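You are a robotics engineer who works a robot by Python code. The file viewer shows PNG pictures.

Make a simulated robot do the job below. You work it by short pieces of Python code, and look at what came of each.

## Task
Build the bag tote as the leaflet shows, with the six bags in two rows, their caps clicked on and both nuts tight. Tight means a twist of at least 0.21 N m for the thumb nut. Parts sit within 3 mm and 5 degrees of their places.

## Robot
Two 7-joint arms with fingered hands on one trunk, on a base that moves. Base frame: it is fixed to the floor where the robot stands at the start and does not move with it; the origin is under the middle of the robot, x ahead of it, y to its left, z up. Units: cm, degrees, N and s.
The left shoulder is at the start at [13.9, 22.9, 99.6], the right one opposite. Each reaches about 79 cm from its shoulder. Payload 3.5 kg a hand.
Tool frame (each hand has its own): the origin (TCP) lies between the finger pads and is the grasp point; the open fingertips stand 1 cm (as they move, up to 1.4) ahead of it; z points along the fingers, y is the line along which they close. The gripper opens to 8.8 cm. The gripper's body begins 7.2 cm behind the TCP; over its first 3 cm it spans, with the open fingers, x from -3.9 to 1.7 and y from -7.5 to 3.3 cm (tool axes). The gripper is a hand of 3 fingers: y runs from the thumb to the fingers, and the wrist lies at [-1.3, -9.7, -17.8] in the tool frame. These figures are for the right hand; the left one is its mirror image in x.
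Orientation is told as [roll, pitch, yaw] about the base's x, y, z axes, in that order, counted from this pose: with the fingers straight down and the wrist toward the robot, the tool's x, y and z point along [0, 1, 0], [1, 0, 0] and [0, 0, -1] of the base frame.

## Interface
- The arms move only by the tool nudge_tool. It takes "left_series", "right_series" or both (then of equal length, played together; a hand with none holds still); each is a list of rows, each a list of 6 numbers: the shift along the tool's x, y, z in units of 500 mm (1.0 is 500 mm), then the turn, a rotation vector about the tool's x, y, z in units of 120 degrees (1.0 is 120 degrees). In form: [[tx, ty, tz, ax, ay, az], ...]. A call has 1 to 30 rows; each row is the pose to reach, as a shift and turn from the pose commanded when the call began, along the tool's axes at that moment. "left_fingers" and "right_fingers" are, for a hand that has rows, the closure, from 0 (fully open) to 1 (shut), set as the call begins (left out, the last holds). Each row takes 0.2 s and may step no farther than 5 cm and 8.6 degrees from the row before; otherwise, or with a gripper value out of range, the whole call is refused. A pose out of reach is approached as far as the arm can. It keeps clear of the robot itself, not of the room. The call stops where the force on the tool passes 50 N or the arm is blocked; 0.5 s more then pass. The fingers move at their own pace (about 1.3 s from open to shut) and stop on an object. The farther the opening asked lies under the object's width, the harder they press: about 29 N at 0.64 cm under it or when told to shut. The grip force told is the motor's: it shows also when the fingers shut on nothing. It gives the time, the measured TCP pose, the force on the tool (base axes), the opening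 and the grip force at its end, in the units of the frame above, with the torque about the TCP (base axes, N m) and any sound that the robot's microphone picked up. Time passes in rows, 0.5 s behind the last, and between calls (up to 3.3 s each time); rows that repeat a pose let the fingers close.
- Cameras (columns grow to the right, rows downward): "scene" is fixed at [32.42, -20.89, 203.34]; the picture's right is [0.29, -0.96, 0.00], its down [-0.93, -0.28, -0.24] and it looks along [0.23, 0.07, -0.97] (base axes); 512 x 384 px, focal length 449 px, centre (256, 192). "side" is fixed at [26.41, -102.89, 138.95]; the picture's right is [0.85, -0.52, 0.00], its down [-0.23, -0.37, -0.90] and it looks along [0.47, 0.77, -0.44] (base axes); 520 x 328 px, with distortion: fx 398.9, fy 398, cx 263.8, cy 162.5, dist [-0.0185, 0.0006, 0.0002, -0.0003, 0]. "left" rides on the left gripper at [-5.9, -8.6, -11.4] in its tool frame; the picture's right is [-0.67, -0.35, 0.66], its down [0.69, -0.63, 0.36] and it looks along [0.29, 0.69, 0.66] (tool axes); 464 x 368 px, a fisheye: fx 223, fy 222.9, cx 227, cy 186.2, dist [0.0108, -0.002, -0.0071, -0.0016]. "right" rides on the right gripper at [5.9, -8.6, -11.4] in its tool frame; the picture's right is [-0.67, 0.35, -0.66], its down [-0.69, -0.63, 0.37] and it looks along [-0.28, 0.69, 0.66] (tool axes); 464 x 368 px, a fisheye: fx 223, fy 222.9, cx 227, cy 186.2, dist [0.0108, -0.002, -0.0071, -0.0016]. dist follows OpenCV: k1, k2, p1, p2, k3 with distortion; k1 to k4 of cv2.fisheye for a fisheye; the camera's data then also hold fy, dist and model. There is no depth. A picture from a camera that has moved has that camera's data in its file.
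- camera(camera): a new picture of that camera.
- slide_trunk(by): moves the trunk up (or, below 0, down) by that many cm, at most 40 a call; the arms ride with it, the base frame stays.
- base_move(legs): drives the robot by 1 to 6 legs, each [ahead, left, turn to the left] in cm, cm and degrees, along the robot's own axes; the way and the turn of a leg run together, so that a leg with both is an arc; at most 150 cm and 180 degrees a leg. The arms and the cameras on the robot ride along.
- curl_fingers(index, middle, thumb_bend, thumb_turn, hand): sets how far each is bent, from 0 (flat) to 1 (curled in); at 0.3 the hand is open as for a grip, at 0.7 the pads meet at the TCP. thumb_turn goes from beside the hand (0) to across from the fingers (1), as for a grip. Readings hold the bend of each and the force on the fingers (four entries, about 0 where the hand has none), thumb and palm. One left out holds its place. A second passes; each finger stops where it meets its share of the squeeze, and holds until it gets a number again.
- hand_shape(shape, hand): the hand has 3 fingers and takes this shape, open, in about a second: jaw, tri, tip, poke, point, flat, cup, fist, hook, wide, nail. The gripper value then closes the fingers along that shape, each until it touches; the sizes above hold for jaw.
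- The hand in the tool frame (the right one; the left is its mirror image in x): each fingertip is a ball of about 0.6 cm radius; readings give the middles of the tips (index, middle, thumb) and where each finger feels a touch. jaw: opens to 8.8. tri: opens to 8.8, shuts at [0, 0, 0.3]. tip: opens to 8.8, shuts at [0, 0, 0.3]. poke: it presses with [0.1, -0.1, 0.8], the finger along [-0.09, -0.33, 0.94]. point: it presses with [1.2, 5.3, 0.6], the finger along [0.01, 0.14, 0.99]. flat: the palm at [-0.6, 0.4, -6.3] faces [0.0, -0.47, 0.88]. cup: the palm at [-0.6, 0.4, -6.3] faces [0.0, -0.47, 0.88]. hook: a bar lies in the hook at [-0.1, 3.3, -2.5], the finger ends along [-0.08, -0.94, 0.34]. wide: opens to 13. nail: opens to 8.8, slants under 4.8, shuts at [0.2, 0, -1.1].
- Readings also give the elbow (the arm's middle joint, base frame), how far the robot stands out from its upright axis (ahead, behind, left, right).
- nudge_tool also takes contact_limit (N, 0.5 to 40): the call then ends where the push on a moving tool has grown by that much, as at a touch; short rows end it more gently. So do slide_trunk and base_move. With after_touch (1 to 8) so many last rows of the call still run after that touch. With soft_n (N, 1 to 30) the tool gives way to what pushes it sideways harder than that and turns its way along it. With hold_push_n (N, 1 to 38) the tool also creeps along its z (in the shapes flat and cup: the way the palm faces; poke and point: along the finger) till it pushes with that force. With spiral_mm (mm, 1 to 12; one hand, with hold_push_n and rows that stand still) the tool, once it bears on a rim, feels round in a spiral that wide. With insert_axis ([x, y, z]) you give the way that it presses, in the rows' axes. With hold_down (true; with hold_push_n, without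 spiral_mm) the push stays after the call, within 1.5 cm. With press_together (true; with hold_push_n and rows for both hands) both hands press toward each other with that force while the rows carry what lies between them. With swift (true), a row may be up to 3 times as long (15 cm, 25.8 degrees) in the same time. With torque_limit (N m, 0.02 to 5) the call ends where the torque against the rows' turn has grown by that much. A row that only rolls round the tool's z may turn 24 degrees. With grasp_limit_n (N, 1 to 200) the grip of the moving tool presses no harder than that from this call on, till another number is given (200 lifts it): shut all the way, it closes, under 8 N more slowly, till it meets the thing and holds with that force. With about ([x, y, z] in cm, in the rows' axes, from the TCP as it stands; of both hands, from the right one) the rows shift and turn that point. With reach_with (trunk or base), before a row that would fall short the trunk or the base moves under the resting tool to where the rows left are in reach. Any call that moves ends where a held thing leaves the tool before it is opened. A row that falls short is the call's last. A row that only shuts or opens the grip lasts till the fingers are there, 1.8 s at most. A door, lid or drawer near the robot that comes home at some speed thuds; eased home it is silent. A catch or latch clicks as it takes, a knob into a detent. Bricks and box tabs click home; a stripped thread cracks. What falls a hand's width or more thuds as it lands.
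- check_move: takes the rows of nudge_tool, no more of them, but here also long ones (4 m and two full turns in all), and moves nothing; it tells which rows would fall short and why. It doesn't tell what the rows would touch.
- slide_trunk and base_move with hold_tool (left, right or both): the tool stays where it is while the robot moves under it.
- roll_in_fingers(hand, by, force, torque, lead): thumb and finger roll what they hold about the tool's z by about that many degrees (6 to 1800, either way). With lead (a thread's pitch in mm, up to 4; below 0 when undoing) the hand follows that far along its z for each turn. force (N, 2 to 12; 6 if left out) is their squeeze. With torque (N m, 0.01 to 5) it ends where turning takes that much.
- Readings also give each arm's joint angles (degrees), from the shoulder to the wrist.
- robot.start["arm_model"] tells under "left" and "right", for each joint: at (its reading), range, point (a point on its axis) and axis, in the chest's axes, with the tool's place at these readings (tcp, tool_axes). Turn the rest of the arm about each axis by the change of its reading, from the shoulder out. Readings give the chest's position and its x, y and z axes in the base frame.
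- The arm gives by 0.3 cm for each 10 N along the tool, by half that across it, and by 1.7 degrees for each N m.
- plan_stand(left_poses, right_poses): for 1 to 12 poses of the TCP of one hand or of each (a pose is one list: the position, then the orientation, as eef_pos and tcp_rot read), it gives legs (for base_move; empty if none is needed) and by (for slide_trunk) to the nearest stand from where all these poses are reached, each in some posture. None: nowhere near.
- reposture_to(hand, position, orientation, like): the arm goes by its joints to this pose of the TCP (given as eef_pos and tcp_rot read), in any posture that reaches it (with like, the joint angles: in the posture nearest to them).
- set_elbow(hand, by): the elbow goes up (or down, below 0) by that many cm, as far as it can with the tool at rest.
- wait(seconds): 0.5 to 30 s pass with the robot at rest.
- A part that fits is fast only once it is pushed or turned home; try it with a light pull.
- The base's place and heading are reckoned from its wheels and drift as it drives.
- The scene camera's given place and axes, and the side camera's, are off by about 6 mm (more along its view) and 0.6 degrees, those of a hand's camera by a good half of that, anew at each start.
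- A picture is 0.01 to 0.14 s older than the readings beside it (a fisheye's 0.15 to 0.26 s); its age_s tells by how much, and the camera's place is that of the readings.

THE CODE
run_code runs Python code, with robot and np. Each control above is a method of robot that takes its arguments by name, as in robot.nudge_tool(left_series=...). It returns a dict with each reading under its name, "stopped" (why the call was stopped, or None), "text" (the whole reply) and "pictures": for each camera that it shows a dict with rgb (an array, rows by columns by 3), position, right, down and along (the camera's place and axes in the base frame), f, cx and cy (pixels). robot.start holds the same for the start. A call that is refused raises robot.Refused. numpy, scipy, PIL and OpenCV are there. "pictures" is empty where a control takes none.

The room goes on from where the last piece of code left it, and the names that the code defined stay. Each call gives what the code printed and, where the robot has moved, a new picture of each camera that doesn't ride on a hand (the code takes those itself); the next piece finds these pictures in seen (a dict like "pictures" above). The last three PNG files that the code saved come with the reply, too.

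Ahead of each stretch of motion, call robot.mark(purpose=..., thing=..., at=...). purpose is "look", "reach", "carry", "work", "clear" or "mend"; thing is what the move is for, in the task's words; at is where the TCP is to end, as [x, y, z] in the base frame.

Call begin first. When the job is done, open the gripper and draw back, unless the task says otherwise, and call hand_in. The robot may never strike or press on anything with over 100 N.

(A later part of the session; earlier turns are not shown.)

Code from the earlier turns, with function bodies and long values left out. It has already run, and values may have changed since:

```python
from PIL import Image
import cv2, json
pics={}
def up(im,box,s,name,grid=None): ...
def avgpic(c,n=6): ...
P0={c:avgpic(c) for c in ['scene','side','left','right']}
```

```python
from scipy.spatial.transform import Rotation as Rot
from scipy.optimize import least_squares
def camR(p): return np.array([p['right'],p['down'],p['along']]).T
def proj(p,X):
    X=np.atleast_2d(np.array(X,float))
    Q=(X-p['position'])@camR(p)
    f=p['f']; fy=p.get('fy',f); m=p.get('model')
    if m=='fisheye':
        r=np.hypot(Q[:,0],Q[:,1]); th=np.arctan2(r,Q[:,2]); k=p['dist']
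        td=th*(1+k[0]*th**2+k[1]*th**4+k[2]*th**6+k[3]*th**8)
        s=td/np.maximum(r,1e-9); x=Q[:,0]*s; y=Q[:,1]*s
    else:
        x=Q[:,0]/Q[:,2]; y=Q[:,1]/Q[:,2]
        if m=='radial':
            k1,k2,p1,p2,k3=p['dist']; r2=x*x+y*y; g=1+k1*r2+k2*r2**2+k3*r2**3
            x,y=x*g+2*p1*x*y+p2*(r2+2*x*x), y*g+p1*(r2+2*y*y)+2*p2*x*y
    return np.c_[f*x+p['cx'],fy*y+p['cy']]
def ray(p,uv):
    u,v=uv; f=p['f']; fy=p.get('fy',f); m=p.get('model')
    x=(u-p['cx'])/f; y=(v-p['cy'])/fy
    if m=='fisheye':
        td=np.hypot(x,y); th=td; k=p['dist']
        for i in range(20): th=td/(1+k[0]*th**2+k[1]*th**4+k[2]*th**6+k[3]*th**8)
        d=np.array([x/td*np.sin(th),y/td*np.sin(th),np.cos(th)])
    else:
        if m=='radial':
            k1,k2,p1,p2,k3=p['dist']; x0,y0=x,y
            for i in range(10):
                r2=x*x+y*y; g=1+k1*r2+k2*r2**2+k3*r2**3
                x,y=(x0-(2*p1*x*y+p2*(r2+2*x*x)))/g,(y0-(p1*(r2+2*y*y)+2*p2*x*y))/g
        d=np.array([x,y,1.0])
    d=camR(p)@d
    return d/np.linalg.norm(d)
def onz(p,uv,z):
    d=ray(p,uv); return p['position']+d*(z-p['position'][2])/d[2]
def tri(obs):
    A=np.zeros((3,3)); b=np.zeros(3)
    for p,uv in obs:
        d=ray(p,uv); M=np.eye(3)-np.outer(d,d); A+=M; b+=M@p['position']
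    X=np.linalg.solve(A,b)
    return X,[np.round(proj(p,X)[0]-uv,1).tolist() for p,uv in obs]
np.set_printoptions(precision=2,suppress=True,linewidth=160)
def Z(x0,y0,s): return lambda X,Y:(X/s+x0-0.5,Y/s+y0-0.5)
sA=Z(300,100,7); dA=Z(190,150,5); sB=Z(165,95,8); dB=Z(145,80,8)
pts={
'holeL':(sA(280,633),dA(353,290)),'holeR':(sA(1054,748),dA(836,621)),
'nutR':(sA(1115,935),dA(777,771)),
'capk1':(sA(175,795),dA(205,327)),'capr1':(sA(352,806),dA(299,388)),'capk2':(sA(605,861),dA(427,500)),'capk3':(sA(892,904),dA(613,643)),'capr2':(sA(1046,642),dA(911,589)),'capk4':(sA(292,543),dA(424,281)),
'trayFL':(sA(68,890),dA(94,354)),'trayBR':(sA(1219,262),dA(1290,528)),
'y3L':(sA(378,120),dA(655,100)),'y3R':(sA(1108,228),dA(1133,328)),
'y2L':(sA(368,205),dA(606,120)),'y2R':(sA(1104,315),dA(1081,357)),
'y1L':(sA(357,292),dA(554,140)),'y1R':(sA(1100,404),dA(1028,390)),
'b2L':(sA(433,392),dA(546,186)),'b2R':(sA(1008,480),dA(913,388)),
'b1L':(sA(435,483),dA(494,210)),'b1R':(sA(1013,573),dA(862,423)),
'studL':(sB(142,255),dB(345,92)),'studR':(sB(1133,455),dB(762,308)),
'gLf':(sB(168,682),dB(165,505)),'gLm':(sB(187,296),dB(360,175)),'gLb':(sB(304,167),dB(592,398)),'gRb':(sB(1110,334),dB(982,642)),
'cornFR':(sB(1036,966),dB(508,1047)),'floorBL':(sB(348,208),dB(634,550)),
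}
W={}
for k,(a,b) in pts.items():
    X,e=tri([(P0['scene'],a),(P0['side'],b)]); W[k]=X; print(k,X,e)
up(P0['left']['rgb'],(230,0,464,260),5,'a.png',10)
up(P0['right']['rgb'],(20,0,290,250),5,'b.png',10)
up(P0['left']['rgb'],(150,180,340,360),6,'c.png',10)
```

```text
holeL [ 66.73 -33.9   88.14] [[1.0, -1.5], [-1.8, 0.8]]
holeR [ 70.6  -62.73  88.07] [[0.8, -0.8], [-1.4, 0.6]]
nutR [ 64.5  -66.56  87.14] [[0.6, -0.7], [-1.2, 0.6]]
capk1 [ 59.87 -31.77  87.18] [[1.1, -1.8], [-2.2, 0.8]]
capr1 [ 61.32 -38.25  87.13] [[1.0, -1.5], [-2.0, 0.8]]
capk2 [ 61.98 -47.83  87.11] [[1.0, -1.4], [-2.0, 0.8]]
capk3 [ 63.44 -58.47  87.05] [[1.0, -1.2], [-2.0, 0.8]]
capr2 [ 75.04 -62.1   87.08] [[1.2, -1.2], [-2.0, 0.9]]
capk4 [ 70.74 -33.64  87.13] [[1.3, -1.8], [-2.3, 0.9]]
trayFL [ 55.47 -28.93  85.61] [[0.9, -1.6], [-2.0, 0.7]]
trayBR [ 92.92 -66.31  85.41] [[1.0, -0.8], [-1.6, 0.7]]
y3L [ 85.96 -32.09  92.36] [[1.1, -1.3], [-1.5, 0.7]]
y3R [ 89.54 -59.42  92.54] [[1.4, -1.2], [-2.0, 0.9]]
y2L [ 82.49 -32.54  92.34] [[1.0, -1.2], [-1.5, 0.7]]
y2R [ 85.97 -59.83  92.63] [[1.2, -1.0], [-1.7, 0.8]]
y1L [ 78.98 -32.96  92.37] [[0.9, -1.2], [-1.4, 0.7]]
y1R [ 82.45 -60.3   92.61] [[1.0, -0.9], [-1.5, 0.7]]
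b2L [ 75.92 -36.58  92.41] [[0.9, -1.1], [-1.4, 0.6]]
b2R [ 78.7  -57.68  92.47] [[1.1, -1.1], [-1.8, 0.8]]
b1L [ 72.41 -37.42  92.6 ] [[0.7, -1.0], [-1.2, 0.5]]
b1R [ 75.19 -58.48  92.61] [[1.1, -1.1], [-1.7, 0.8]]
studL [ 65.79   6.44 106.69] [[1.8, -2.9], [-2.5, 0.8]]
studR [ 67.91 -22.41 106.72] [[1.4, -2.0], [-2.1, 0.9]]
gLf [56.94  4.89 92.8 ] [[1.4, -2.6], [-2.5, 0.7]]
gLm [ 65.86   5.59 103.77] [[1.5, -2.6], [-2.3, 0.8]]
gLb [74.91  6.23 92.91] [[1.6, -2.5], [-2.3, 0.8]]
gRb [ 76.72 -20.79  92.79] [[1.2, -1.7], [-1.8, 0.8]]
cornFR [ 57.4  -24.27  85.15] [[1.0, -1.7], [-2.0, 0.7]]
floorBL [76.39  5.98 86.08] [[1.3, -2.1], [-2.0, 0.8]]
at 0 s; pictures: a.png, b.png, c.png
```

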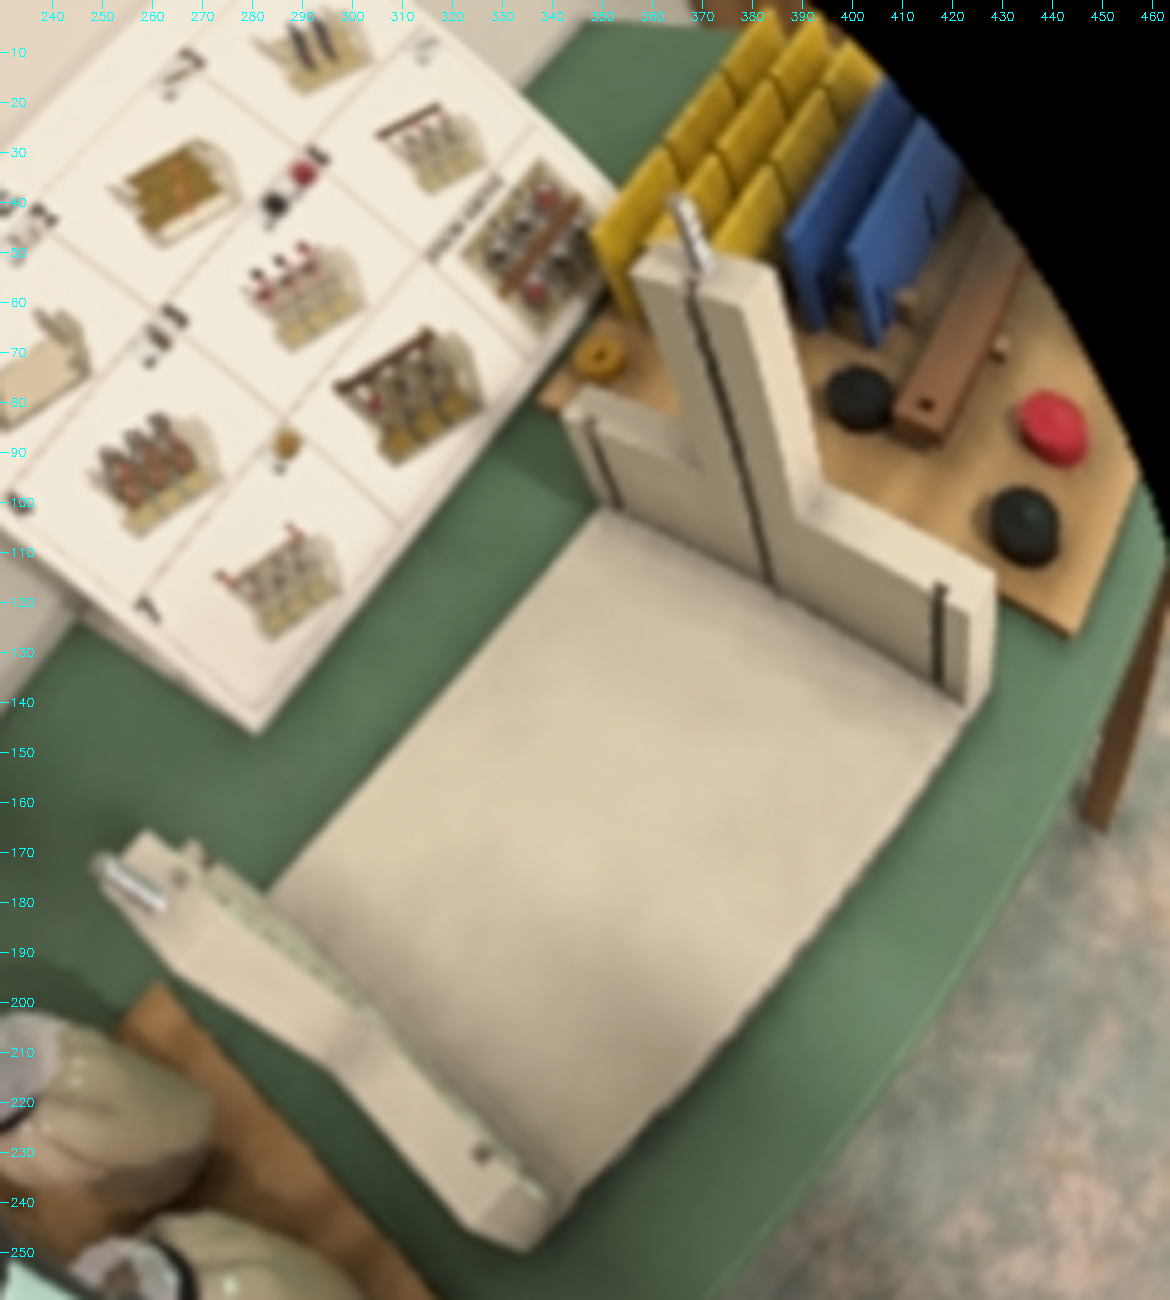

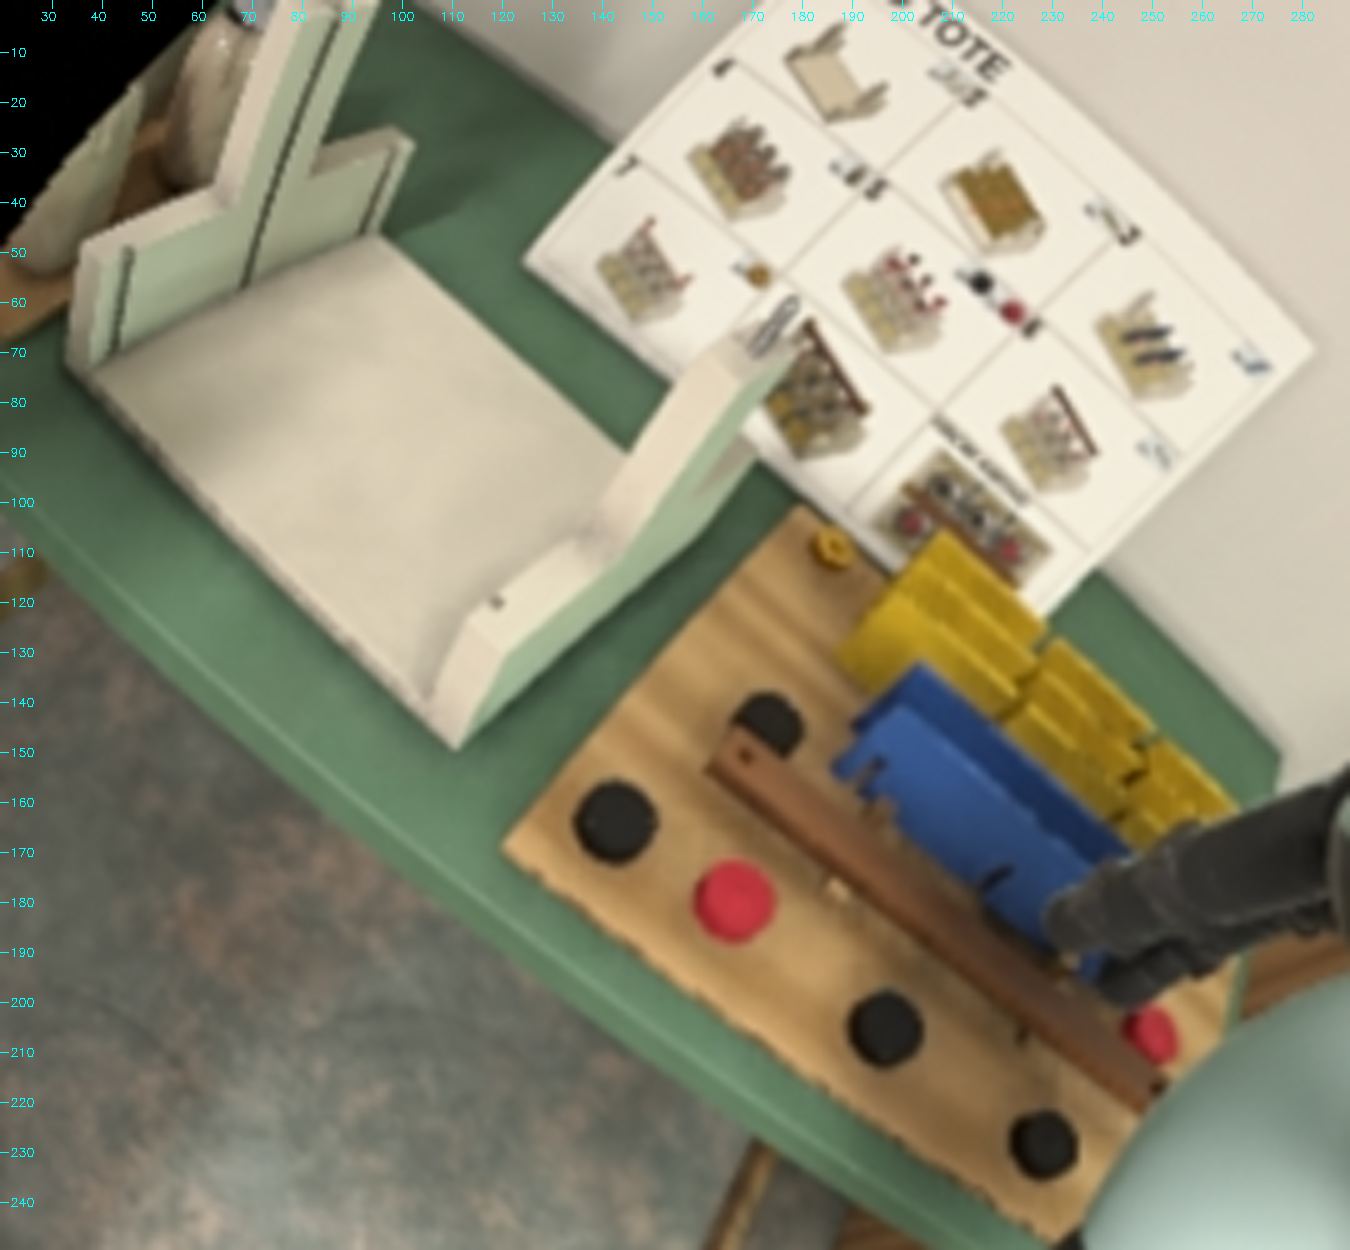

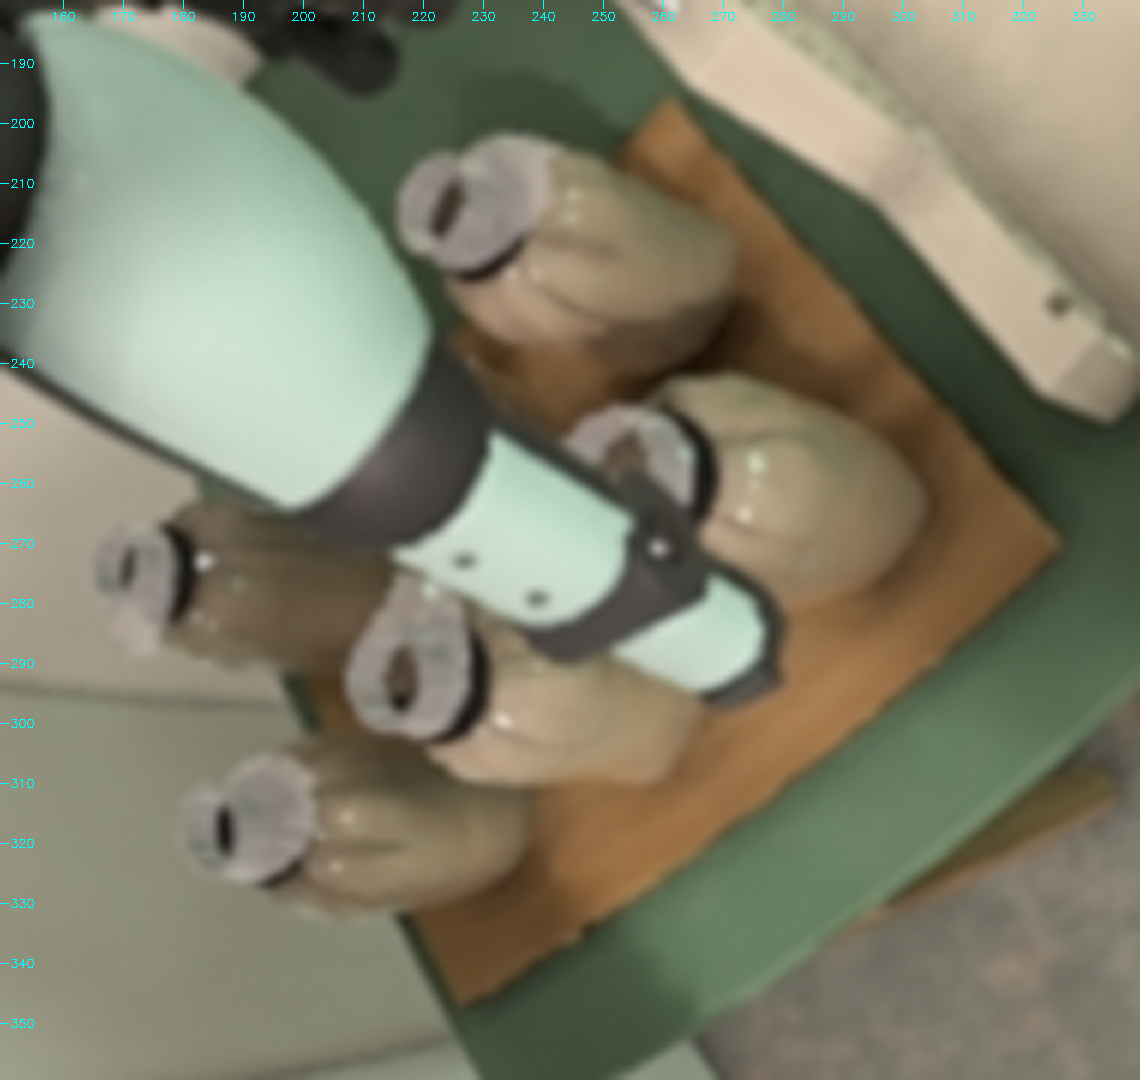

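```python
lA=Z(230,0,5); rA=Z(20,0,5)
obs=[]
for k,(a,b) in pts.items(): obs+= [('scene',k,a),('side',k,b)]
obs+=[('scene','gRf',sB(997,860)),('scene','gRm',sB(1088,482)),('scene','nutL',sA(250,176))]
for k,v in dict(studR=(680,200),studL=(103,862),gRm=(692,283),gRb=(592,423),gRf=(941,589),gLf=(482,1153),gLm=(180,877),gLb=(208,862),holeL=(925,404),nutL=(600,355),trayFL=(1072,635),capk1=(1026,520)).items(): obs.append(('left',k,lA(*v)))
for k,v in dict(holeL=(745,756),holeR=(1158,1086),capk1=(614,819),capr1=(735,900),capk2=(887,1027),capk3=(1046,1144),trayFL=(503,847),nutL=(833,547),gRf=(497,602),gLf=(127,251),gLb=(390,144),studR=(790,303),cornFR=(456,748),floorBL=(380,232),y3L=(943,531),b2L=(920,661),b1L=(900,706)).items(): obs.append(('right',k,rA(*v)))
def adj(p,d):
    q=dict(p); R=camR(p)
    q['position']=p['position']+R@d[:3]
    R2=R@Rot.from_rotvec(np.radians(d[3:6])).as_matrix()
    q['right'],q['down'],q['along']=R2.T
    return q
cams=['scene','side','left','right']
names=sorted({o[1] for o in obs})
X0=np.array([tri([(P0[c],uv) for c,k,uv in obs if k==n])[0] for n in names])
sig={'scene':[.5,.5,.8,.5,.5,.5],'side':[.5,.5,.8,.5,.5,.5],'left':[.25]*3+[.3]*3,'right':[.25]*3+[.3]*3}
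def res(v):
    C={c:adj(P0[c],v[6*i:6*i+6]) for i,c in enumerate(cams)}
    X=v[24:].reshape(-1,3); r=[]
    for c,k,uv in obs: r+=list((proj(C[c],X[names.index(k)])[0]-uv)/0.4)
    for i,c in enumerate(cams): r+=list(v[6*i:6*i+6]/sig[c])
    g=lambda n:X[names.index(n)]
    for grp in [['gLf','gLb','gRf','gRb'],['capk1','capk2','capk3','capk4','capr1','capr2'],['studL','studR'],['y1L','y1R','y2L','y2R','y3L','y3R']]:
        z=np.array([g(n)[2] for n in grp]); r+=list((z-z.mean())/0.05)
    return np.array(r)
s=least_squares(res,np.r_[np.zeros(24),X0.ravel()],loss='soft_l1')
print(s.x[:24].reshape(4,6), np.sqrt(np.mean(s.fun**2)))
CAL={c:s.x[6*i:6*i+6].copy() for i,c in enumerate(cams)}
W={n:s.x[24:].reshape(-1,3)[i] for i,n in enumerate(names)}
for n in names: print(n,W[n])
C0={c:adj(P0[c],CAL[c]) for c in cams}
sC=Z(40,80,8); lC=Z(150,180,6)
for n,a,b in [('bag_bl',sC(272,130),lC(122,563)),('bag_br',sC(886,235),lC(436,203)),('bag_fl',sC(160,470),lC(213,828)),('bag_fm',sC(474,530),lC(388,682))]:
    print(n,tri([(C0['scene'],a),(C0['left'],b)]))
print('table edge',onz(C0['scene'],(60,203),85),onz(C0['scene'],(200,220),85),onz(C0['scene'],(474,262),85))
print('leaflet',tri([(C0['scene'],(235.5,98)),(C0['left'],lA(255,733)),(C0['right'],rA(523,261))]),tri([(C0['scene'],(419,15.5)),(C0['side'],(407,93)),(C0['right'],rA(1315,350))]))
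R_=[[88,-46,91,0,0,7],[88,-46,102,0,0,7],[67,-8,114,0,0,4],[58,-8.5,91,0,0,4],[76,-7,91,0,0,4],[67,-3.5,91,0,0,94],[64.5,-66.5,86.5,0,0,0],[85,-28,86.5,0,0,0],[62,1,103,0,0,0],[66,6.4,107,0,0,0]]
L_=[[71,38,101,0,0,0],[60,17,101,0,0,0],[72,-16,102,0,0,0],[72,-16,112,0,0,0],[63,-17,102,0,0,0]]
r=robot.plan_stand(left_poses=L_,right_poses=R_); print(r['text'])
```

```text
[[ 0.11 -0.24  0.56  0.27  0.31  0.38]
 [ 0.16  0.52 -0.43  0.1  -0.09 -0.27]
 [ 0.21  0.16 -0.02 -0.26  0.17  0.29]
 [ 0.13 -0.44 -0.15  0.   -0.19  0.06]] 0.6253303807464804
b1L [ 72.75 -37.82  92.46]
b1R [ 75.56 -58.85  92.44]
b2L [ 76.29 -36.98  92.41]
b2R [ 79.07 -58.06  92.34]
capk1 [ 60.26 -32.05  86.8 ]
capk2 [ 62.39 -48.13  86.79]
capk3 [ 63.82 -58.83  86.78]
capk4 [ 71.22 -33.95  86.81]
capr1 [ 61.71 -38.56  86.79]
capr2 [ 75.51 -62.48  86.8 ]
cornFR [ 57.86 -24.53  84.9 ]
floorBL [76.79  5.43 86.16]
gLb [75.28  5.81 92.71]
gLf [57.32  4.5  92.67]
gLm [ 66.19   5.16 103.72]
gRb [ 77.09 -21.11  92.68]
gRf [ 59.19 -22.4   92.69]
gRm [ 68.07 -21.72 103.72]
holeL [ 67.16 -34.23  87.99]
holeR [ 71.   -63.11  87.9 ]
nutL [ 85.21 -28.79  86.88]
nutR [ 64.86 -66.94  86.81]
studL [ 66.14   6.12 106.6 ]
studR [ 68.19 -22.71 106.6 ]
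trayBR [ 93.23 -66.76  85.43]
trayFL [ 55.93 -29.25  85.25]
y1L [ 79.26 -33.37  92.46]
y1R [ 82.8  -60.69  92.48]
y2L [ 82.77 -32.96  92.46]
y2R [ 86.36 -60.23  92.49]
y3L [ 86.24 -32.57  92.47]
y3R [ 89.91 -59.82  92.48]
bag_bl (array([68.77, 36.91, 99.1 ]), [[0.2, -0.1], [-0.1, 0.2]])
bag_br (array([70.67, 17.19, 99.45]), [[-0.1, -0.0], [0.1, -0.1]])
bag_fl (array([57.27, 35.93, 99.16]), [[0.2, -0.3], [0.0, 0.4]])
bag_fm (array([58.02, 25.86, 99.53]), [[0.1, -0.1], [-0.0, 0.2]])
table edge [43.4  36.54 85.  ] [49.56 -0.91 85.  ] [ 59.08 -72.85  85.  ]
leaflet (array([86.04,  0.32, 84.85]), [[0.1, 0.0], [0.0, 0.2], [0.2, -0.1]]) (array([106.3 , -39.33, 111.3 ]), [[-0.0, -0.4], [-0.5, 0.6], [0.4, -0.0]])
legs: [[30.0, -15.0, 0.0], [0.0, 0.0, 15.0]]
by: 10.0
at 0 s; pictures: scene, side
```

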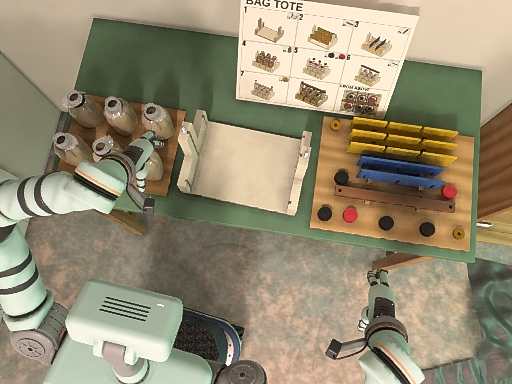

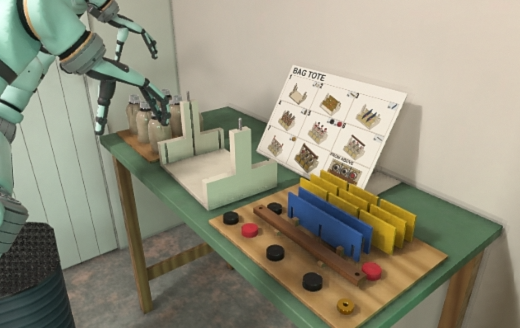

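```python
AM=robot.start['arm_model']
R0=np.array([[0,1,0],[1,0,0],[0,0,-1]],float).T
def Rof(rpy): return Rot.from_euler('xyz',rpy,degrees=True).as_matrix()@R0
def rpyof(R): return Rot.from_matrix(R@R0.T).as_euler('xyz',degrees=True)
def rodr(a,t):
    K=np.array([[0,-a[2],a[1]],[a[2],0,-a[0]],[-a[1],a[0],0]]); return np.eye(3)+np.sin(t)*K+(1-np.cos(t))*K@K
def fk(h,q):
    m=AM[h]; R=np.eye(3); t=np.zeros(3); P=[]; A=[]
    for i in range(7):
        a=np.array(m['axis'][i]); a/=np.linalg.norm(a); p=np.array(m['point'][i])
        P.append(R@p+t); A.append(R@a)
        Ri=rodr(a,np.radians(q[i]-m['at'][i])); t=R@(p-Ri@p)+t; R=R@Ri
    return R@np.array(m['tcp'])+t, R@np.array(m['tool_axes']).T, np.array(P), np.array(A)
st=robot.start
cp=np.array(st['chest position']); cR=np.array(st['chest axes']).T
for h in ['left','right']:
    p,R,P,A=fk(h,st[h+'_joint angles']); print(cp+cR@p, rpyof(cR@R), '\n',cp+P@cR.T)
def ik(h,pos,Rw,cp,cR,q0,wq=0.02):
    lo,hi=np.array(AM[h]['range']).T
    pt=cR.T@(np.array(pos)-cp); Rt=cR.T@Rw
    q=np.array(q0,float)
    for it in range(150):
        p,R,P,A=fk(h,q)
        e=np.r_[pt-p, 20*Rot.from_matrix(Rt@R.T).as_rotvec()]
        if np.linalg.norm(e)<0.02: break
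        J=np.vstack([np.cross(A,p-P).T,20*A.T])
        free=np.ones(7,bool)
        for k in range(3):
            Jf=J*free
            dq=np.degrees(Jf.T@np.linalg.solve(Jf@Jf.T+2.0*np.eye(6),e))
            dq*=min(1,10/np.abs(dq).max())
            bad=((q+dq<lo+2)|(q+dq>hi-2))&free
            if not bad.any(): break
            free&=~bad
        q=np.clip(q+dq,lo+2,hi-2)
    return q,np.linalg.norm(e),cp+cR@P[3]
def stand(x,y,hd,dz):
    Rz=Rot.from_euler('z',hd,degrees=True).as_matrix()
    return np.array([x,y,0])+Rz@(cp+[0,0,dz]),Rz@cR
for S in [(24,-14,7,10),(24,-14,7,18),(28,-14,7,15)]:
    c,Rc=stand(*S); print(S)
    for h,L in [('right',R_),('left',L_)]:
        for ps in L:
            q,e,el=ik(h,ps[:3],Rof(ps[3:]),c,Rc,st[h+'_joint angles'])
            print('  ',h,ps,np.round(q),round(e,1),np.round(el))
print('base corner',onz(C0['scene'],(243,330),25),onz(C0['scene'],(185,310),25),'head',onz(C0['scene'],(183,300),125),onz(C0['scene'],(88,280),125))
up(P0['side']['rgb'],(0,0,200,328),4,'a.png',10)
up(P0['scene']['rgb'],(300,255,440,384),8,'b.png',10)
```

```text
[ 52.12   6.63 118.27] [-0.06 -0.21 -0.05] 
 [[ 11.86  17.33  96.51]
 [ 13.96  22.94  99.59]
 [ 19.65  26.15 105.84]
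 [ 33.33  30.95 121.4 ]
 [ 37.39  24.58 127.31]
 [ 42.37   7.93 136.02]
 [ 45.7    7.91 131.63]]
[ 38.86 -40.75 116.96] [-0.03 -0.14 -0.1 ] 
 [[ 11.86 -17.28  96.5 ]
 [ 14.04 -23.64  96.96]
 [ 11.55 -30.64 102.09]
 [  7.89 -46.44 115.88]
 [ 14.22 -46.51 123.09]
 [ 29.12 -41.99 134.72]
 [ 32.44 -42.   130.34]]
(24, -14, 7, 10)
   right [88, -46, 91, 0, 0, 7] [ 71.  98. -52. 106.  93. -60.  54.] 0.0 [ 54. -63. 112.]
   right [88, -46, 102, 0, 0, 7] [ 67.  94. -24. 101. 108. -89.  55.] 0.0 [ 55. -62. 111.]
   right [67, -8, 114, 0, 0, 4] [-16. 142.  87. 122. 125. -83. 114.] 9.3 [ 56. -51. 126.]
   right [58, -8.5, 91, 0, 0, 4] [-42. 143.  80. 142.  96. -65. 124.] 12.2 [ 61. -52. 119.]
   right [76, -7, 91, 0, 0, 4] [-55. 141.  82. 130.  74. -60. 116.] 12.4 [ 61. -53. 118.]
   right [67, -3.5, 91, 0, 0, 94] [-55. 140.  81. 131. 109. -23.  -2.] 11.2 [ 60. -53. 118.]
   right [64.5, -66.5, 86.5, 0, 0, 0] [  88.  145. -108.  118.  127.  -22.  -17.] 0.0 [ 32. -61. 120.]
   right [85, -28, 86.5, 0, 0, 0] [  67.   63.  -40.  118.   78. -106.  101.] 0.0 [ 63. -55.  99.]
   right [62, 1, 103, 0, 0, 0] [-22. 144.  82. 135. 106. -65. 130.] 16.1 [ 58. -50. 125.]
   right [66, 6.4, 107, 0, 0, 0] [-35. 145.  97. 126. 103. -71. 128.] 20.2 [ 57. -50. 126.]
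   left [71, 38, 101, 0, 0, 0] [106. 118. -80. 107. 121. -64.  25.] 0.0 [ 33.  40. 117.]
   left [60, 17, 101, 0, 0, 0] [-42. 105.  90. 140. 118. -87.  80.] 1.8 [ 33.  40. 116.]
   left [72, -16, 102, 0, 0, 0] [ 137.   35.  -82.  110.  112. -103.  131.] 0.0 [ 62.  14. 123.]
   left [72, -16, 112, 0, 0, 0] [ 147.   38.  -77.  100.  125. -108.  123.] 0.0 [ 59.  14. 128.]
   left [63, -17, 102, 0, 0, 0] [ 148.   33.  -83.  122.  119. -102.  147.] 0.0 [ 59.  11. 128.]
(24, -14, 7, 18)
   right [88, -46, 91, 0, 0, 7] [ 71.  95. -64. 105.  78. -48.  58.] 0.0 [ 55. -62. 118.]
   right [88, -46, 102, 0, 0, 7] [ 70.  99. -46. 106.  98. -65.  53.] 0.0 [ 54. -63. 120.]
   right [67, -8, 114, 0, 0, 4] [-34. 141.  94. 131. 112. -82. 122.] 9.7 [ 56. -52. 134.]
   right [58, -8.5, 91, 0, 0, 4] [-58. 144.  77. 142.  75. -60. 125.] 13.9 [ 62. -52. 125.]
   right [76, -7, 91, 0, 0, 4] [-57. 144.  72. 129.  61. -53. 122.] 13.6 [ 62. -52. 125.]
   right [67, -3.5, 91, 0, 0, 94] [ 70.  30. -47. 115.  92. -92.  23.] 0.0 [ 66. -40.  99.]
   right [64.5, -66.5, 86.5, 0, 0, 0] [ 114.  143. -135.  113.  100.  -20.   -3.] 0.0 [ 32. -64. 121.]
   right [85, -28, 86.5, 0, 0, 0] [ 62.  61. -48. 114.  63. -94.  99.] 0.0 [ 62. -55. 104.]
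   right [62, 1, 103, 0, 0, 0] [-37. 142.  81. 139.  92. -57. 126.] 18.0 [ 60. -52. 129.]
   right [66, 6.4, 107, 0, 0, 0] [-44. 141.  92. 135.  89. -63. 129.] 21.8 [ 58. -52. 131.]
   left [71, 38, 101, 0, 0, 0] [ 98. 117. -87. 110. 110. -46.  22.] 0.0 [ 33.  40. 125.]
   left [60, 17, 101, 0, 0, 0] [-55. 107.  81. 140.  99. -70.  76.] 3.6 [ 34.  40. 124.]
   left [72, -16, 102, 0, 0, 0] [ 129.   32.  -87.  113.   99. -100.  138.] 0.0 [ 64.  13. 127.]
   left [72, -16, 112, 0, 0, 0] [ 139.   36.  -81.  108.  114. -103.  130.] 0.0 [ 61.  14. 132.]
   left [63, -17, 102, 0, 0, 0] [ 140.   27.  -89.  126.  107. -101.  156.] 0.0 [ 62.   9. 131.]
(28, -14, 7, 15)
   right [88, -46, 91, 0, 0, 7] [ 74. 104. -67. 116.  79. -48.  62.] 0.0 [ 56. -63. 118.]
   right [88, -46, 102, 0, 0, 7] [ 74. 109. -49. 114. 103. -64.  54.] 0.0 [ 54. -63. 121.]
   right [67, -8, 114, 0, 0, 4] [-23. 144.  94. 130. 123. -87. 126.] 8.4 [ 58. -50. 134.]
   right [58, -8.5, 91, 0, 0, 4] [-55. 145.  83. 141.  92. -63. 120.] 14.9 [ 66. -51. 123.]
   right [76, -7, 91, 0, 0, 4] [-55. 141.  75. 136.  66. -57. 123.] 13.6 [ 65. -53. 123.]
   right [67, -3.5, 91, 0, 0, 94] [ 72.  29. -46. 123.  94. -99.  35.] 0.0 [ 70. -39.  96.]
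   right [64.5, -66.5, 86.5, 0, 0, 0] [  90.  145. -121.  119.  138.  -11.  -41.] 0.0 [ 35. -62. 124.]
   right [85, -28, 86.5, 0, 0, 0] [  63.   66.  -47.  125.   69. -102.  107.] 0.0 [ 65. -56. 103.]
   right [62, 1, 103, 0, 0, 0] [-25. 144.  81. 139. 106. -59. 126.] 17.2 [ 63. -50. 129.]
   right [66, 6.4, 107, 0, 0, 0] [-35. 145.  93. 134.  99. -68. 134.] 20.8 [ 61. -50. 131.]
   left [71, 38, 101, 0, 0, 0] [108. 125. -91. 116. 115. -54.  21.] 0.0 [ 33.  39. 122.]
   left [60, 17, 101, 0, 0, 0] [-53. 101.  90. 140. 117. -79.  70.] 5.6 [ 35.  40. 121.]
   left [72, -16, 102, 0, 0, 0] [ 137.   33.  -86.  119.  107. -101.  143.] 0.0 [ 66.  13. 127.]
   left [72, -16, 112, 0, 0, 0] [ 146.   38.  -80.  112.  122. -105.  134.] 0.0 [ 63.  14. 133.]
   left [63, -17, 102, 0, 0, 0] [149.  27. -86. 130. 115. -99. 160.] 0.0 [ 63.   8. 132.]
base corner [ 22.44 -19.46  25.  ] [23.23  3.95 25.  ] head [ 30.07  -9.18 125.  ] [ 28.67   7.36 125.  ]
at 0 s; pictures: a.png, b.png
```

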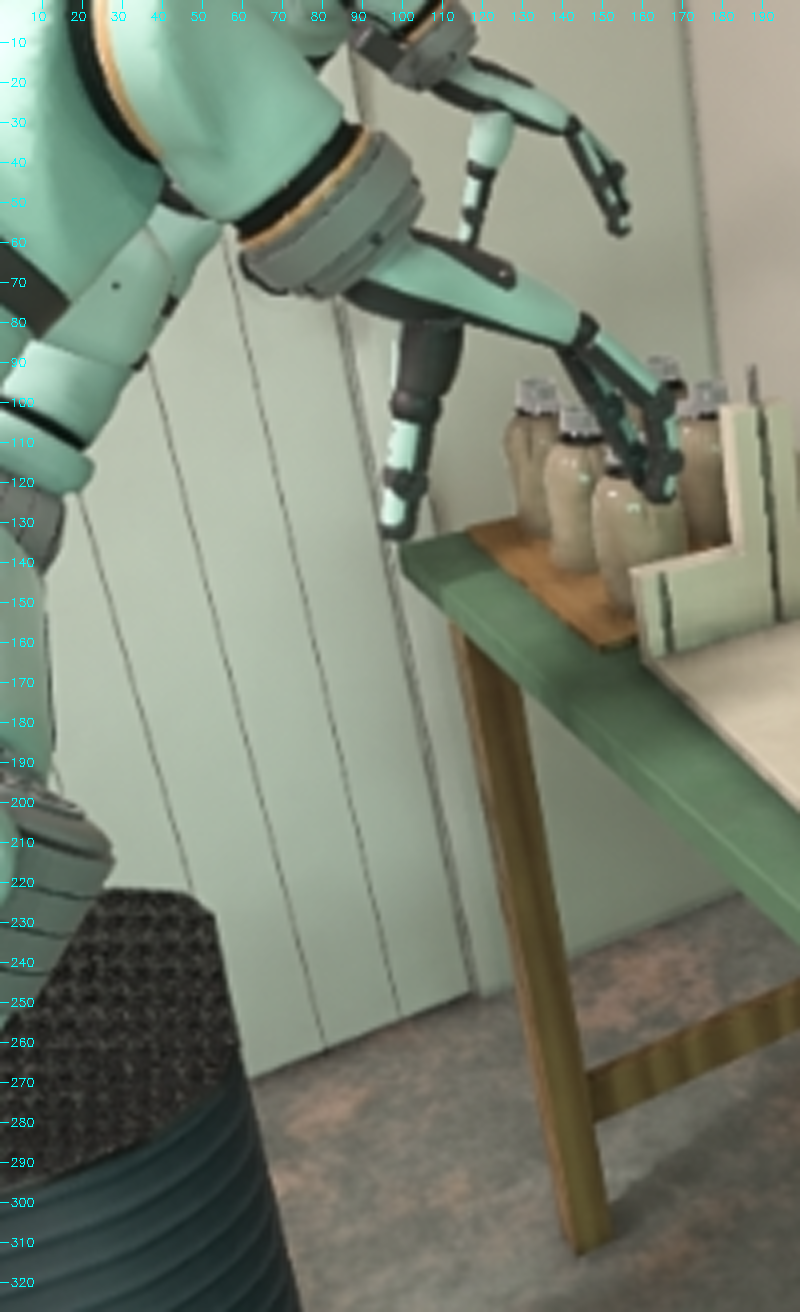

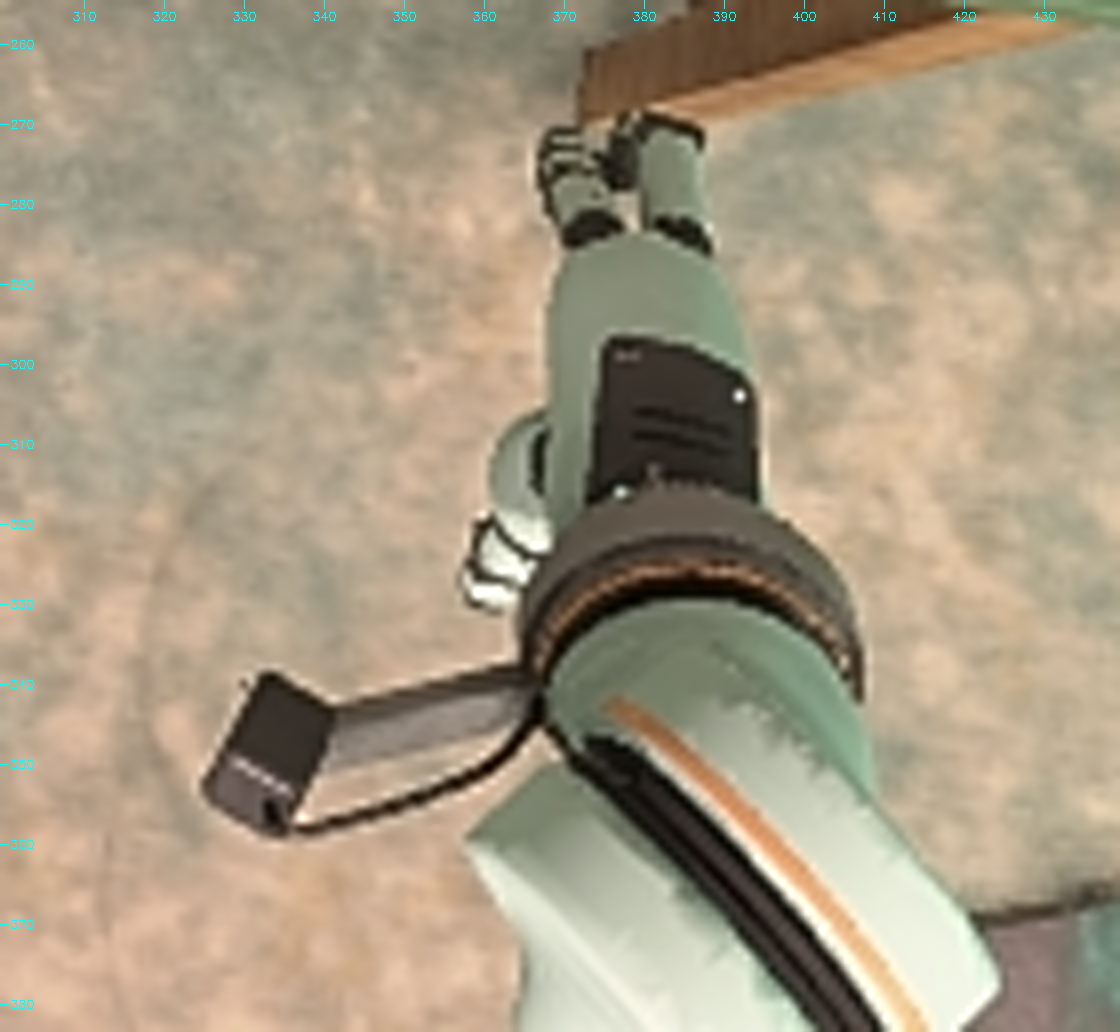

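```python
def ik2(h,pos,Rw,cp,cR,seeds):
    lo,hi=np.array(AM[h]['range']).T; mid=(lo+hi)/2; hw=(hi-lo)/2
    pt=cR.T@(np.array(pos)-cp); Rt=cR.T@Rw
    best=None
    for q0 in seeds:
        def f(q):
            p,R,P,A=fk(h,q)
            return np.r_[pt-p,20*Rot.from_matrix(Rt@R.T).as_rotvec(),0.3*((q-mid)/hw)**3]
        s=least_squares(f,np.clip(q0,lo+1,hi-1),bounds=(lo,hi),max_nfev=40,x_scale=20)
        if best is None or s.cost<best.cost: best=s
    q=best.x
    return q,np.linalg.norm(best.fun[:6]),np.min(np.minimum(q-lo,hi-q)),cp+cR@fk(h,q)[2][3]
seeds=[[100,60,-70,110,100,-80,90]]
import time;t=time.time()
for S in [(22,-14,7,15),(25,-12,7,15),(25,-12,7,25)]:
    c,Rc=stand(*S); print(S)
    for h,L in [('right',R_+[[67,-12.5,91,0,0,-86]]),('left',L_)]:
        for ps in L:
            q,e,m,el=ik2(h,ps[:3],Rof(ps[3:]),c,Rc,seeds)
            print('  ',h,ps,np.round(q),round(e,1),round(m),np.round(el))
print(time.time()-t)
```

```text
(22, -14, 7, 15)
   right [88, -46, 91, 0, 0, 7] [ 65.  91. -49. 101.  86. -57.  53.] 0.0 43 [ 54. -62. 113.]
   right [88, -46, 102, 0, 0, 7] [ 67.  92. -32.  99. 101. -79.  52.] 0.0 45 [ 54. -62. 115.]
   right [67, -8, 114, 0, 0, 4] [ 146.   49.  -80.  117.  129. -112.  139.] 0.0 24 [ 63. -38. 133.]
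   right [58, -8.5, 91, 0, 0, 4] [ 168.   11. -121.  135.   91.  -56.  172.] 0.9 0 [ 53. -19. 136.]
   right [76, -7, 91, 0, 0, 4] [ 107.   39.  -82.  111.   85. -107.  135.] 0.0 33 [ 69. -37. 113.]
   right [67, -3.5, 91, 0, 0, 94] [ 87.  41. -60. 112.  98. -74.  20.] 0.0 32 [ 68. -41. 105.]
   right [64.5, -66.5, 86.5, 0, 0, 0] [ 39. 132. -82. 115.  68.  16.  37.] 0.0 15 [ 41. -61. 129.]
   right [85, -28, 86.5, 0, 0, 0] [ 72.  65. -55. 112.  68. -90.  99.] 0.0 32 [ 62. -55. 105.]
   right [62, 1, 103, 0, 0, 0] [ 147.   24.  -90.  111.  120. -103.  157.] 0.0 15 [ 62. -25. 131.]
   right [66, 6.4, 107, 0, 0, 0] [ 144.   18.  -85.   92.  122. -110.  146.] 0.0 26 [ 62. -23. 129.]
   right [67, -12.5, 91, 0, 0, -86] [ 164.    6. -143.  106.  164.  -63.  172.] 2.7 0 [ 55. -17. 133.]
   left [71, 38, 101, 0, 0, 0] [ 82. 114. -66. 105. 116. -52.  23.] 0.0 33 [ 33.  40. 122.]
   left [60, 17, 101, 0, 0, 0] [ 32. 147. -11. 144. 103. -29.  66.] 1.9 0 [ 31.  29. 136.]
   left [72, -16, 102, 0, 0, 0] [ 128.   33.  -81.  109.  103. -104.  132.] 0.0 35 [ 62.  14. 123.]
   left [72, -16, 112, 0, 0, 0] [ 137.   36.  -75.  102.  117. -110.  125.] 0.0 33 [ 60.  14. 128.]
   left [63, -17, 102, 0, 0, 0] [ 139.   30.  -85.  122.  110. -103.  150.] 0.0 22 [ 60.  11. 129.]
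(25, -12, 7, 15)
   right [88, -46, 91, 0, 0, 7] [ 48.  95. -34. 106.  86. -56.  51.] 0.0 38 [ 53. -62. 114.]
   right [88, -46, 102, 0, 0, 7] [ 49.  97. -16. 104. 103. -76.  50.] 0.0 40 [ 53. -61. 116.]
   right [67, -8, 114, 0, 0, 4] [ 149.   52.  -79.  124.  132. -112.  143.] 0.0 20 [ 64. -38. 134.]
   right [58, -8.5, 91, 0, 0, 4] [ 170.   12. -118.  139.   95.  -56.  172.] 2.0 0 [ 55. -18. 137.]
   right [76, -7, 91, 0, 0, 4] [ 109.   42.  -85.  120.   87. -108.  143.] 0.0 24 [ 72. -36. 115.]
   right [67, -3.5, 91, 0, 0, 94] [ 86.  45. -61. 121.  96. -73.  25.] 0.0 23 [ 70. -42. 105.]
   right [64.5, -66.5, 86.5, 0, 0, 0] [ 30. 134. -83. 113.  67.  27.  33.] 0.0 13 [ 45. -58. 130.]
   right [85, -28, 86.5, 0, 0, 0] [ 67.  70. -51. 119.  68. -91. 101.] 0.0 25 [ 62. -55. 106.]
   right [62, 1, 103, 0, 0, 0] [ 151.   25.  -90.  119.  122. -102.  163.] 0.0 9 [ 64. -24. 133.]
   right [66, 6.4, 107, 0, 0, 0] [ 148.   21.  -86.  100.  125. -108.  151.] 0.0 21 [ 64. -22. 131.]
   right [67, -12.5, 91, 0, 0, -86] [ 168.    5. -143.  114.  164.  -58.  172.] 2.6 0 [ 56. -15. 135.]
   left [71, 38, 101, 0, 0, 0] [ 88. 120. -72. 114. 113. -50.  27.] 0.0 27 [ 33.  41. 123.]
   left [60, 17, 101, 0, 0, 0] [-52. 109.  89. 144. 107. -79.  84.] 3.0 0 [ 36.  42. 122.]
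   left [72, -16, 102, 0, 0, 0] [ 132.   29.  -83.  111.  105. -104.  138.] 0.0 33 [ 65.  13. 125.]
   left [72, -16, 112, 0, 0, 0] [ 141.   33.  -76.  104.  120. -110.  131.] 0.0 29 [ 62.  14. 130.]
   left [63, -17, 102, 0, 0, 0] [ 144.   25.  -85.  122.  113. -102.  155.] 0.0 17 [ 62.  10. 130.]
(25, -12, 7, 25)
   right [88, -46, 91, 0, 0, 7] [ 53.  89. -54. 101.  68. -41.  57.] 0.0 43 [ 55. -61. 121.]
   right [88, -46, 102, 0, 0, 7] [ 48.  96. -33. 106.  88. -57.  51.] 0.0 38 [ 53. -62. 124.]
   right [67, -8, 114, 0, 0, 4] [ 142.   47.  -88.  133.  115. -104.  153.] 0.0 11 [ 67. -35. 141.]
   right [58, -8.5, 91, 0, 0, 4] [  60.   25.  -77.  137.   80. -164.  172.] 2.0 0 [ 62. -37.  99.]
   right [76, -7, 91, 0, 0, 4] [  70.   30.  -62.  113.   62. -124.  127.] 0.0 31 [ 66. -37. 105.]
   right [67, -3.5, 91, 0, 0, 94] [ 71.  39. -62. 115.  82. -70.  16.] 0.0 29 [ 67. -42. 107.]
   right [64.5, -66.5, 86.5, 0, 0, 0] [ 25. 116. -81. 105.  87.  29.   8.] 0.0 31 [ 48. -62. 131.]
   right [85, -28, 86.5, 0, 0, 0] [ 56.  61. -52. 110.  50. -82.  97.] 0.0 34 [ 61. -54. 109.]
   right [62, 1, 103, 0, 0, 0] [143.  16. -99. 120. 107. -97. 172.] 0.0 0 [ 66. -20. 137.]
   right [66, 6.4, 107, 0, 0, 0] [ 140.   15.  -93.  104.  111. -102.  158.] 0.0 14 [ 66. -19. 136.]
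   right [67, -12.5, 91, 0, 0, -86] [ 156.   -6. -147.  106.  164.  -50.  172.] 2.1 0 [ 58. -11. 137.]
   left [71, 38, 101, 0, 0, 0] [  4.  85.  17. 112.  92. -65.  35.] 0.0 32 [ 33.  43. 119.]
   left [60, 17, 101, 0, 0, 0] [-66. 115.  73. 144.  70. -61.  93.] 3.6 0 [ 39.  41. 131.]
   left [72, -16, 102, 0, 0, 0] [ 118.   24.  -87.  111.   90. -106.  144.] 0.0 28 [ 67.  13. 127.]
   left [72, -16, 112, 0, 0, 0] [ 132.   29.  -83.  111.  105. -104.  138.] 0.0 33 [ 65.  13. 135.]
   left [63, -17, 102, 0, 0, 0] [ 132.   17.  -94.  123.   98. -103.  164.] 0.0 8 [ 65.   7. 133.]
8.568371295928955
at 0 s; pictures: none, as the robot has not moved
```

```python
R2=[[88,-46,91,0,0,7],[67,-8,114,0,0,4],[58,-8.5,91,0,0,4],[67,-3.5,91,0,0,94],[64.5,-66.5,86.5,0,0,0],[75.5,-62.5,86.5,0,0,0],[62,1,101,0,0,20],[66,6.4,107,0,0,20],[68,-22.7,107,0,0,0],[60,-32,86.5,0,0,0]]
L2=[[69,37,98,0,0,0],[59,16,98,0,0,0],[72,-16,110,0,0,0],[63,-17,99,0,0,0],[62,1,99,0,0,0]]
for S in [(10,-12,7,10),(14,-12,7,5),(14,-12,7,15),(14,-8,5,12),(17,-12,7,10),(14,-16,7,10)]:
    c,Rc=stand(*S); out=[]
    for h,L in [('right',R2),('left',L2)]:
        for ps in L:
            q,e,m,el=ik2(h,ps[:3],Rof(ps[3:]),c,Rc,seeds)
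            out.append(f"{round(m)}/{round(q[3])}"+('!' if e>0.2 else ''))
    print(S,' '.join(out))
```

```text
(10, -12, 7, 10) 59/61 33/94 16/128 50/87 26/94 51/77 40/104 43/79 29/115 1/143 57/87 12/132 40/65 42/97 22/122
(14, -12, 7, 5) 66/75 24/93 11/133 45/97 15/101 34/88 37/106 35/81 27/117 0/144! 51/93 8/136 33/69 33/101 17/127
(14, -12, 7, 15) 69/75 33/108 11/133 47/97 23/99 50/84 31/113 44/92 16/128 0/144! 46/98 3/141 42/82 36/106 11/133
(14, -8, 5, 12) 67/69 32/107 6/138 44/100 23/91 51/76 27/117 42/95 18/126 0/144! 40/104 1/143 38/74 36/100 14/130
(17, -12, 7, 10) 58/86 26/106 7/137 39/105 14/105 52/92 30/114 37/92 15/129 0/144! 43/101 0/144 35/84 33/110 8/136
(14, -16, 7, 10) 64/80 28/94 15/126 52/92 19/110 50/93 41/102 39/77 23/121 0/144! 53/89 8/136 38/84 33/111 11/133
at 0 s; pictures: none, as the robot has not moved
```

```python
R2[-1]=[60,-32,86.5,0,0,50]
for S in [(10,-12,0,0),(10,-12,0,10),(10,-12,0,20),(8,-12,0,10),(10,-9,0,10)]:
    c,Rc=stand(*S); out=[]
    for h,L in [('right',R2),('left',L2)]:
        for ps in L:
            q,e,m,el=ik2(h,ps[:3],Rof(ps[3:]),c,Rc,seeds)
            out.append(f"{round(m)}/{round(q[3])}"+('!' if e>0.2 else ''))
    print(S,' '.join(out))
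print(robot.plan_stand(left_poses=L2,right_poses=R2)['text'])
```

```text
(10, -12, 0, 0) 41/43 25/64 27/117 42/72 31/92 58/72 37/85 32/49 35/95 18/126 46/82 17/127 31/58 32/97 24/120
(10, -12, 0, 10) 48/50 34/85 24/120 48/76 36/93 62/73 46/95 37/68 36/108 17/127 51/90 9/135 40/77 39/105 15/129
(10, -12, 0, 20) 43/45 43/96 27/117 49/73 51/87 66/68 46/98 37/76 28/116 23/121 49/93 6/138 49/86 36/107 12/132
(8, -12, 0, 10) 34/36 36/80 27/117 47/69 48/86 61/67 48/91 35/62 40/104 21/123 58/86 12/132 42/71 43/101 19/125
(10, -9, 0, 10) 43/45 35/89 19/125 46/81 47/83 57/67 43/101 43/76 34/110 19/125 49/95 7/137 39/71 40/100 17/127
legs: [[22.5, -15.0, 0.0]]
by: 10.0
at 0 s; pictures: scene, side
```

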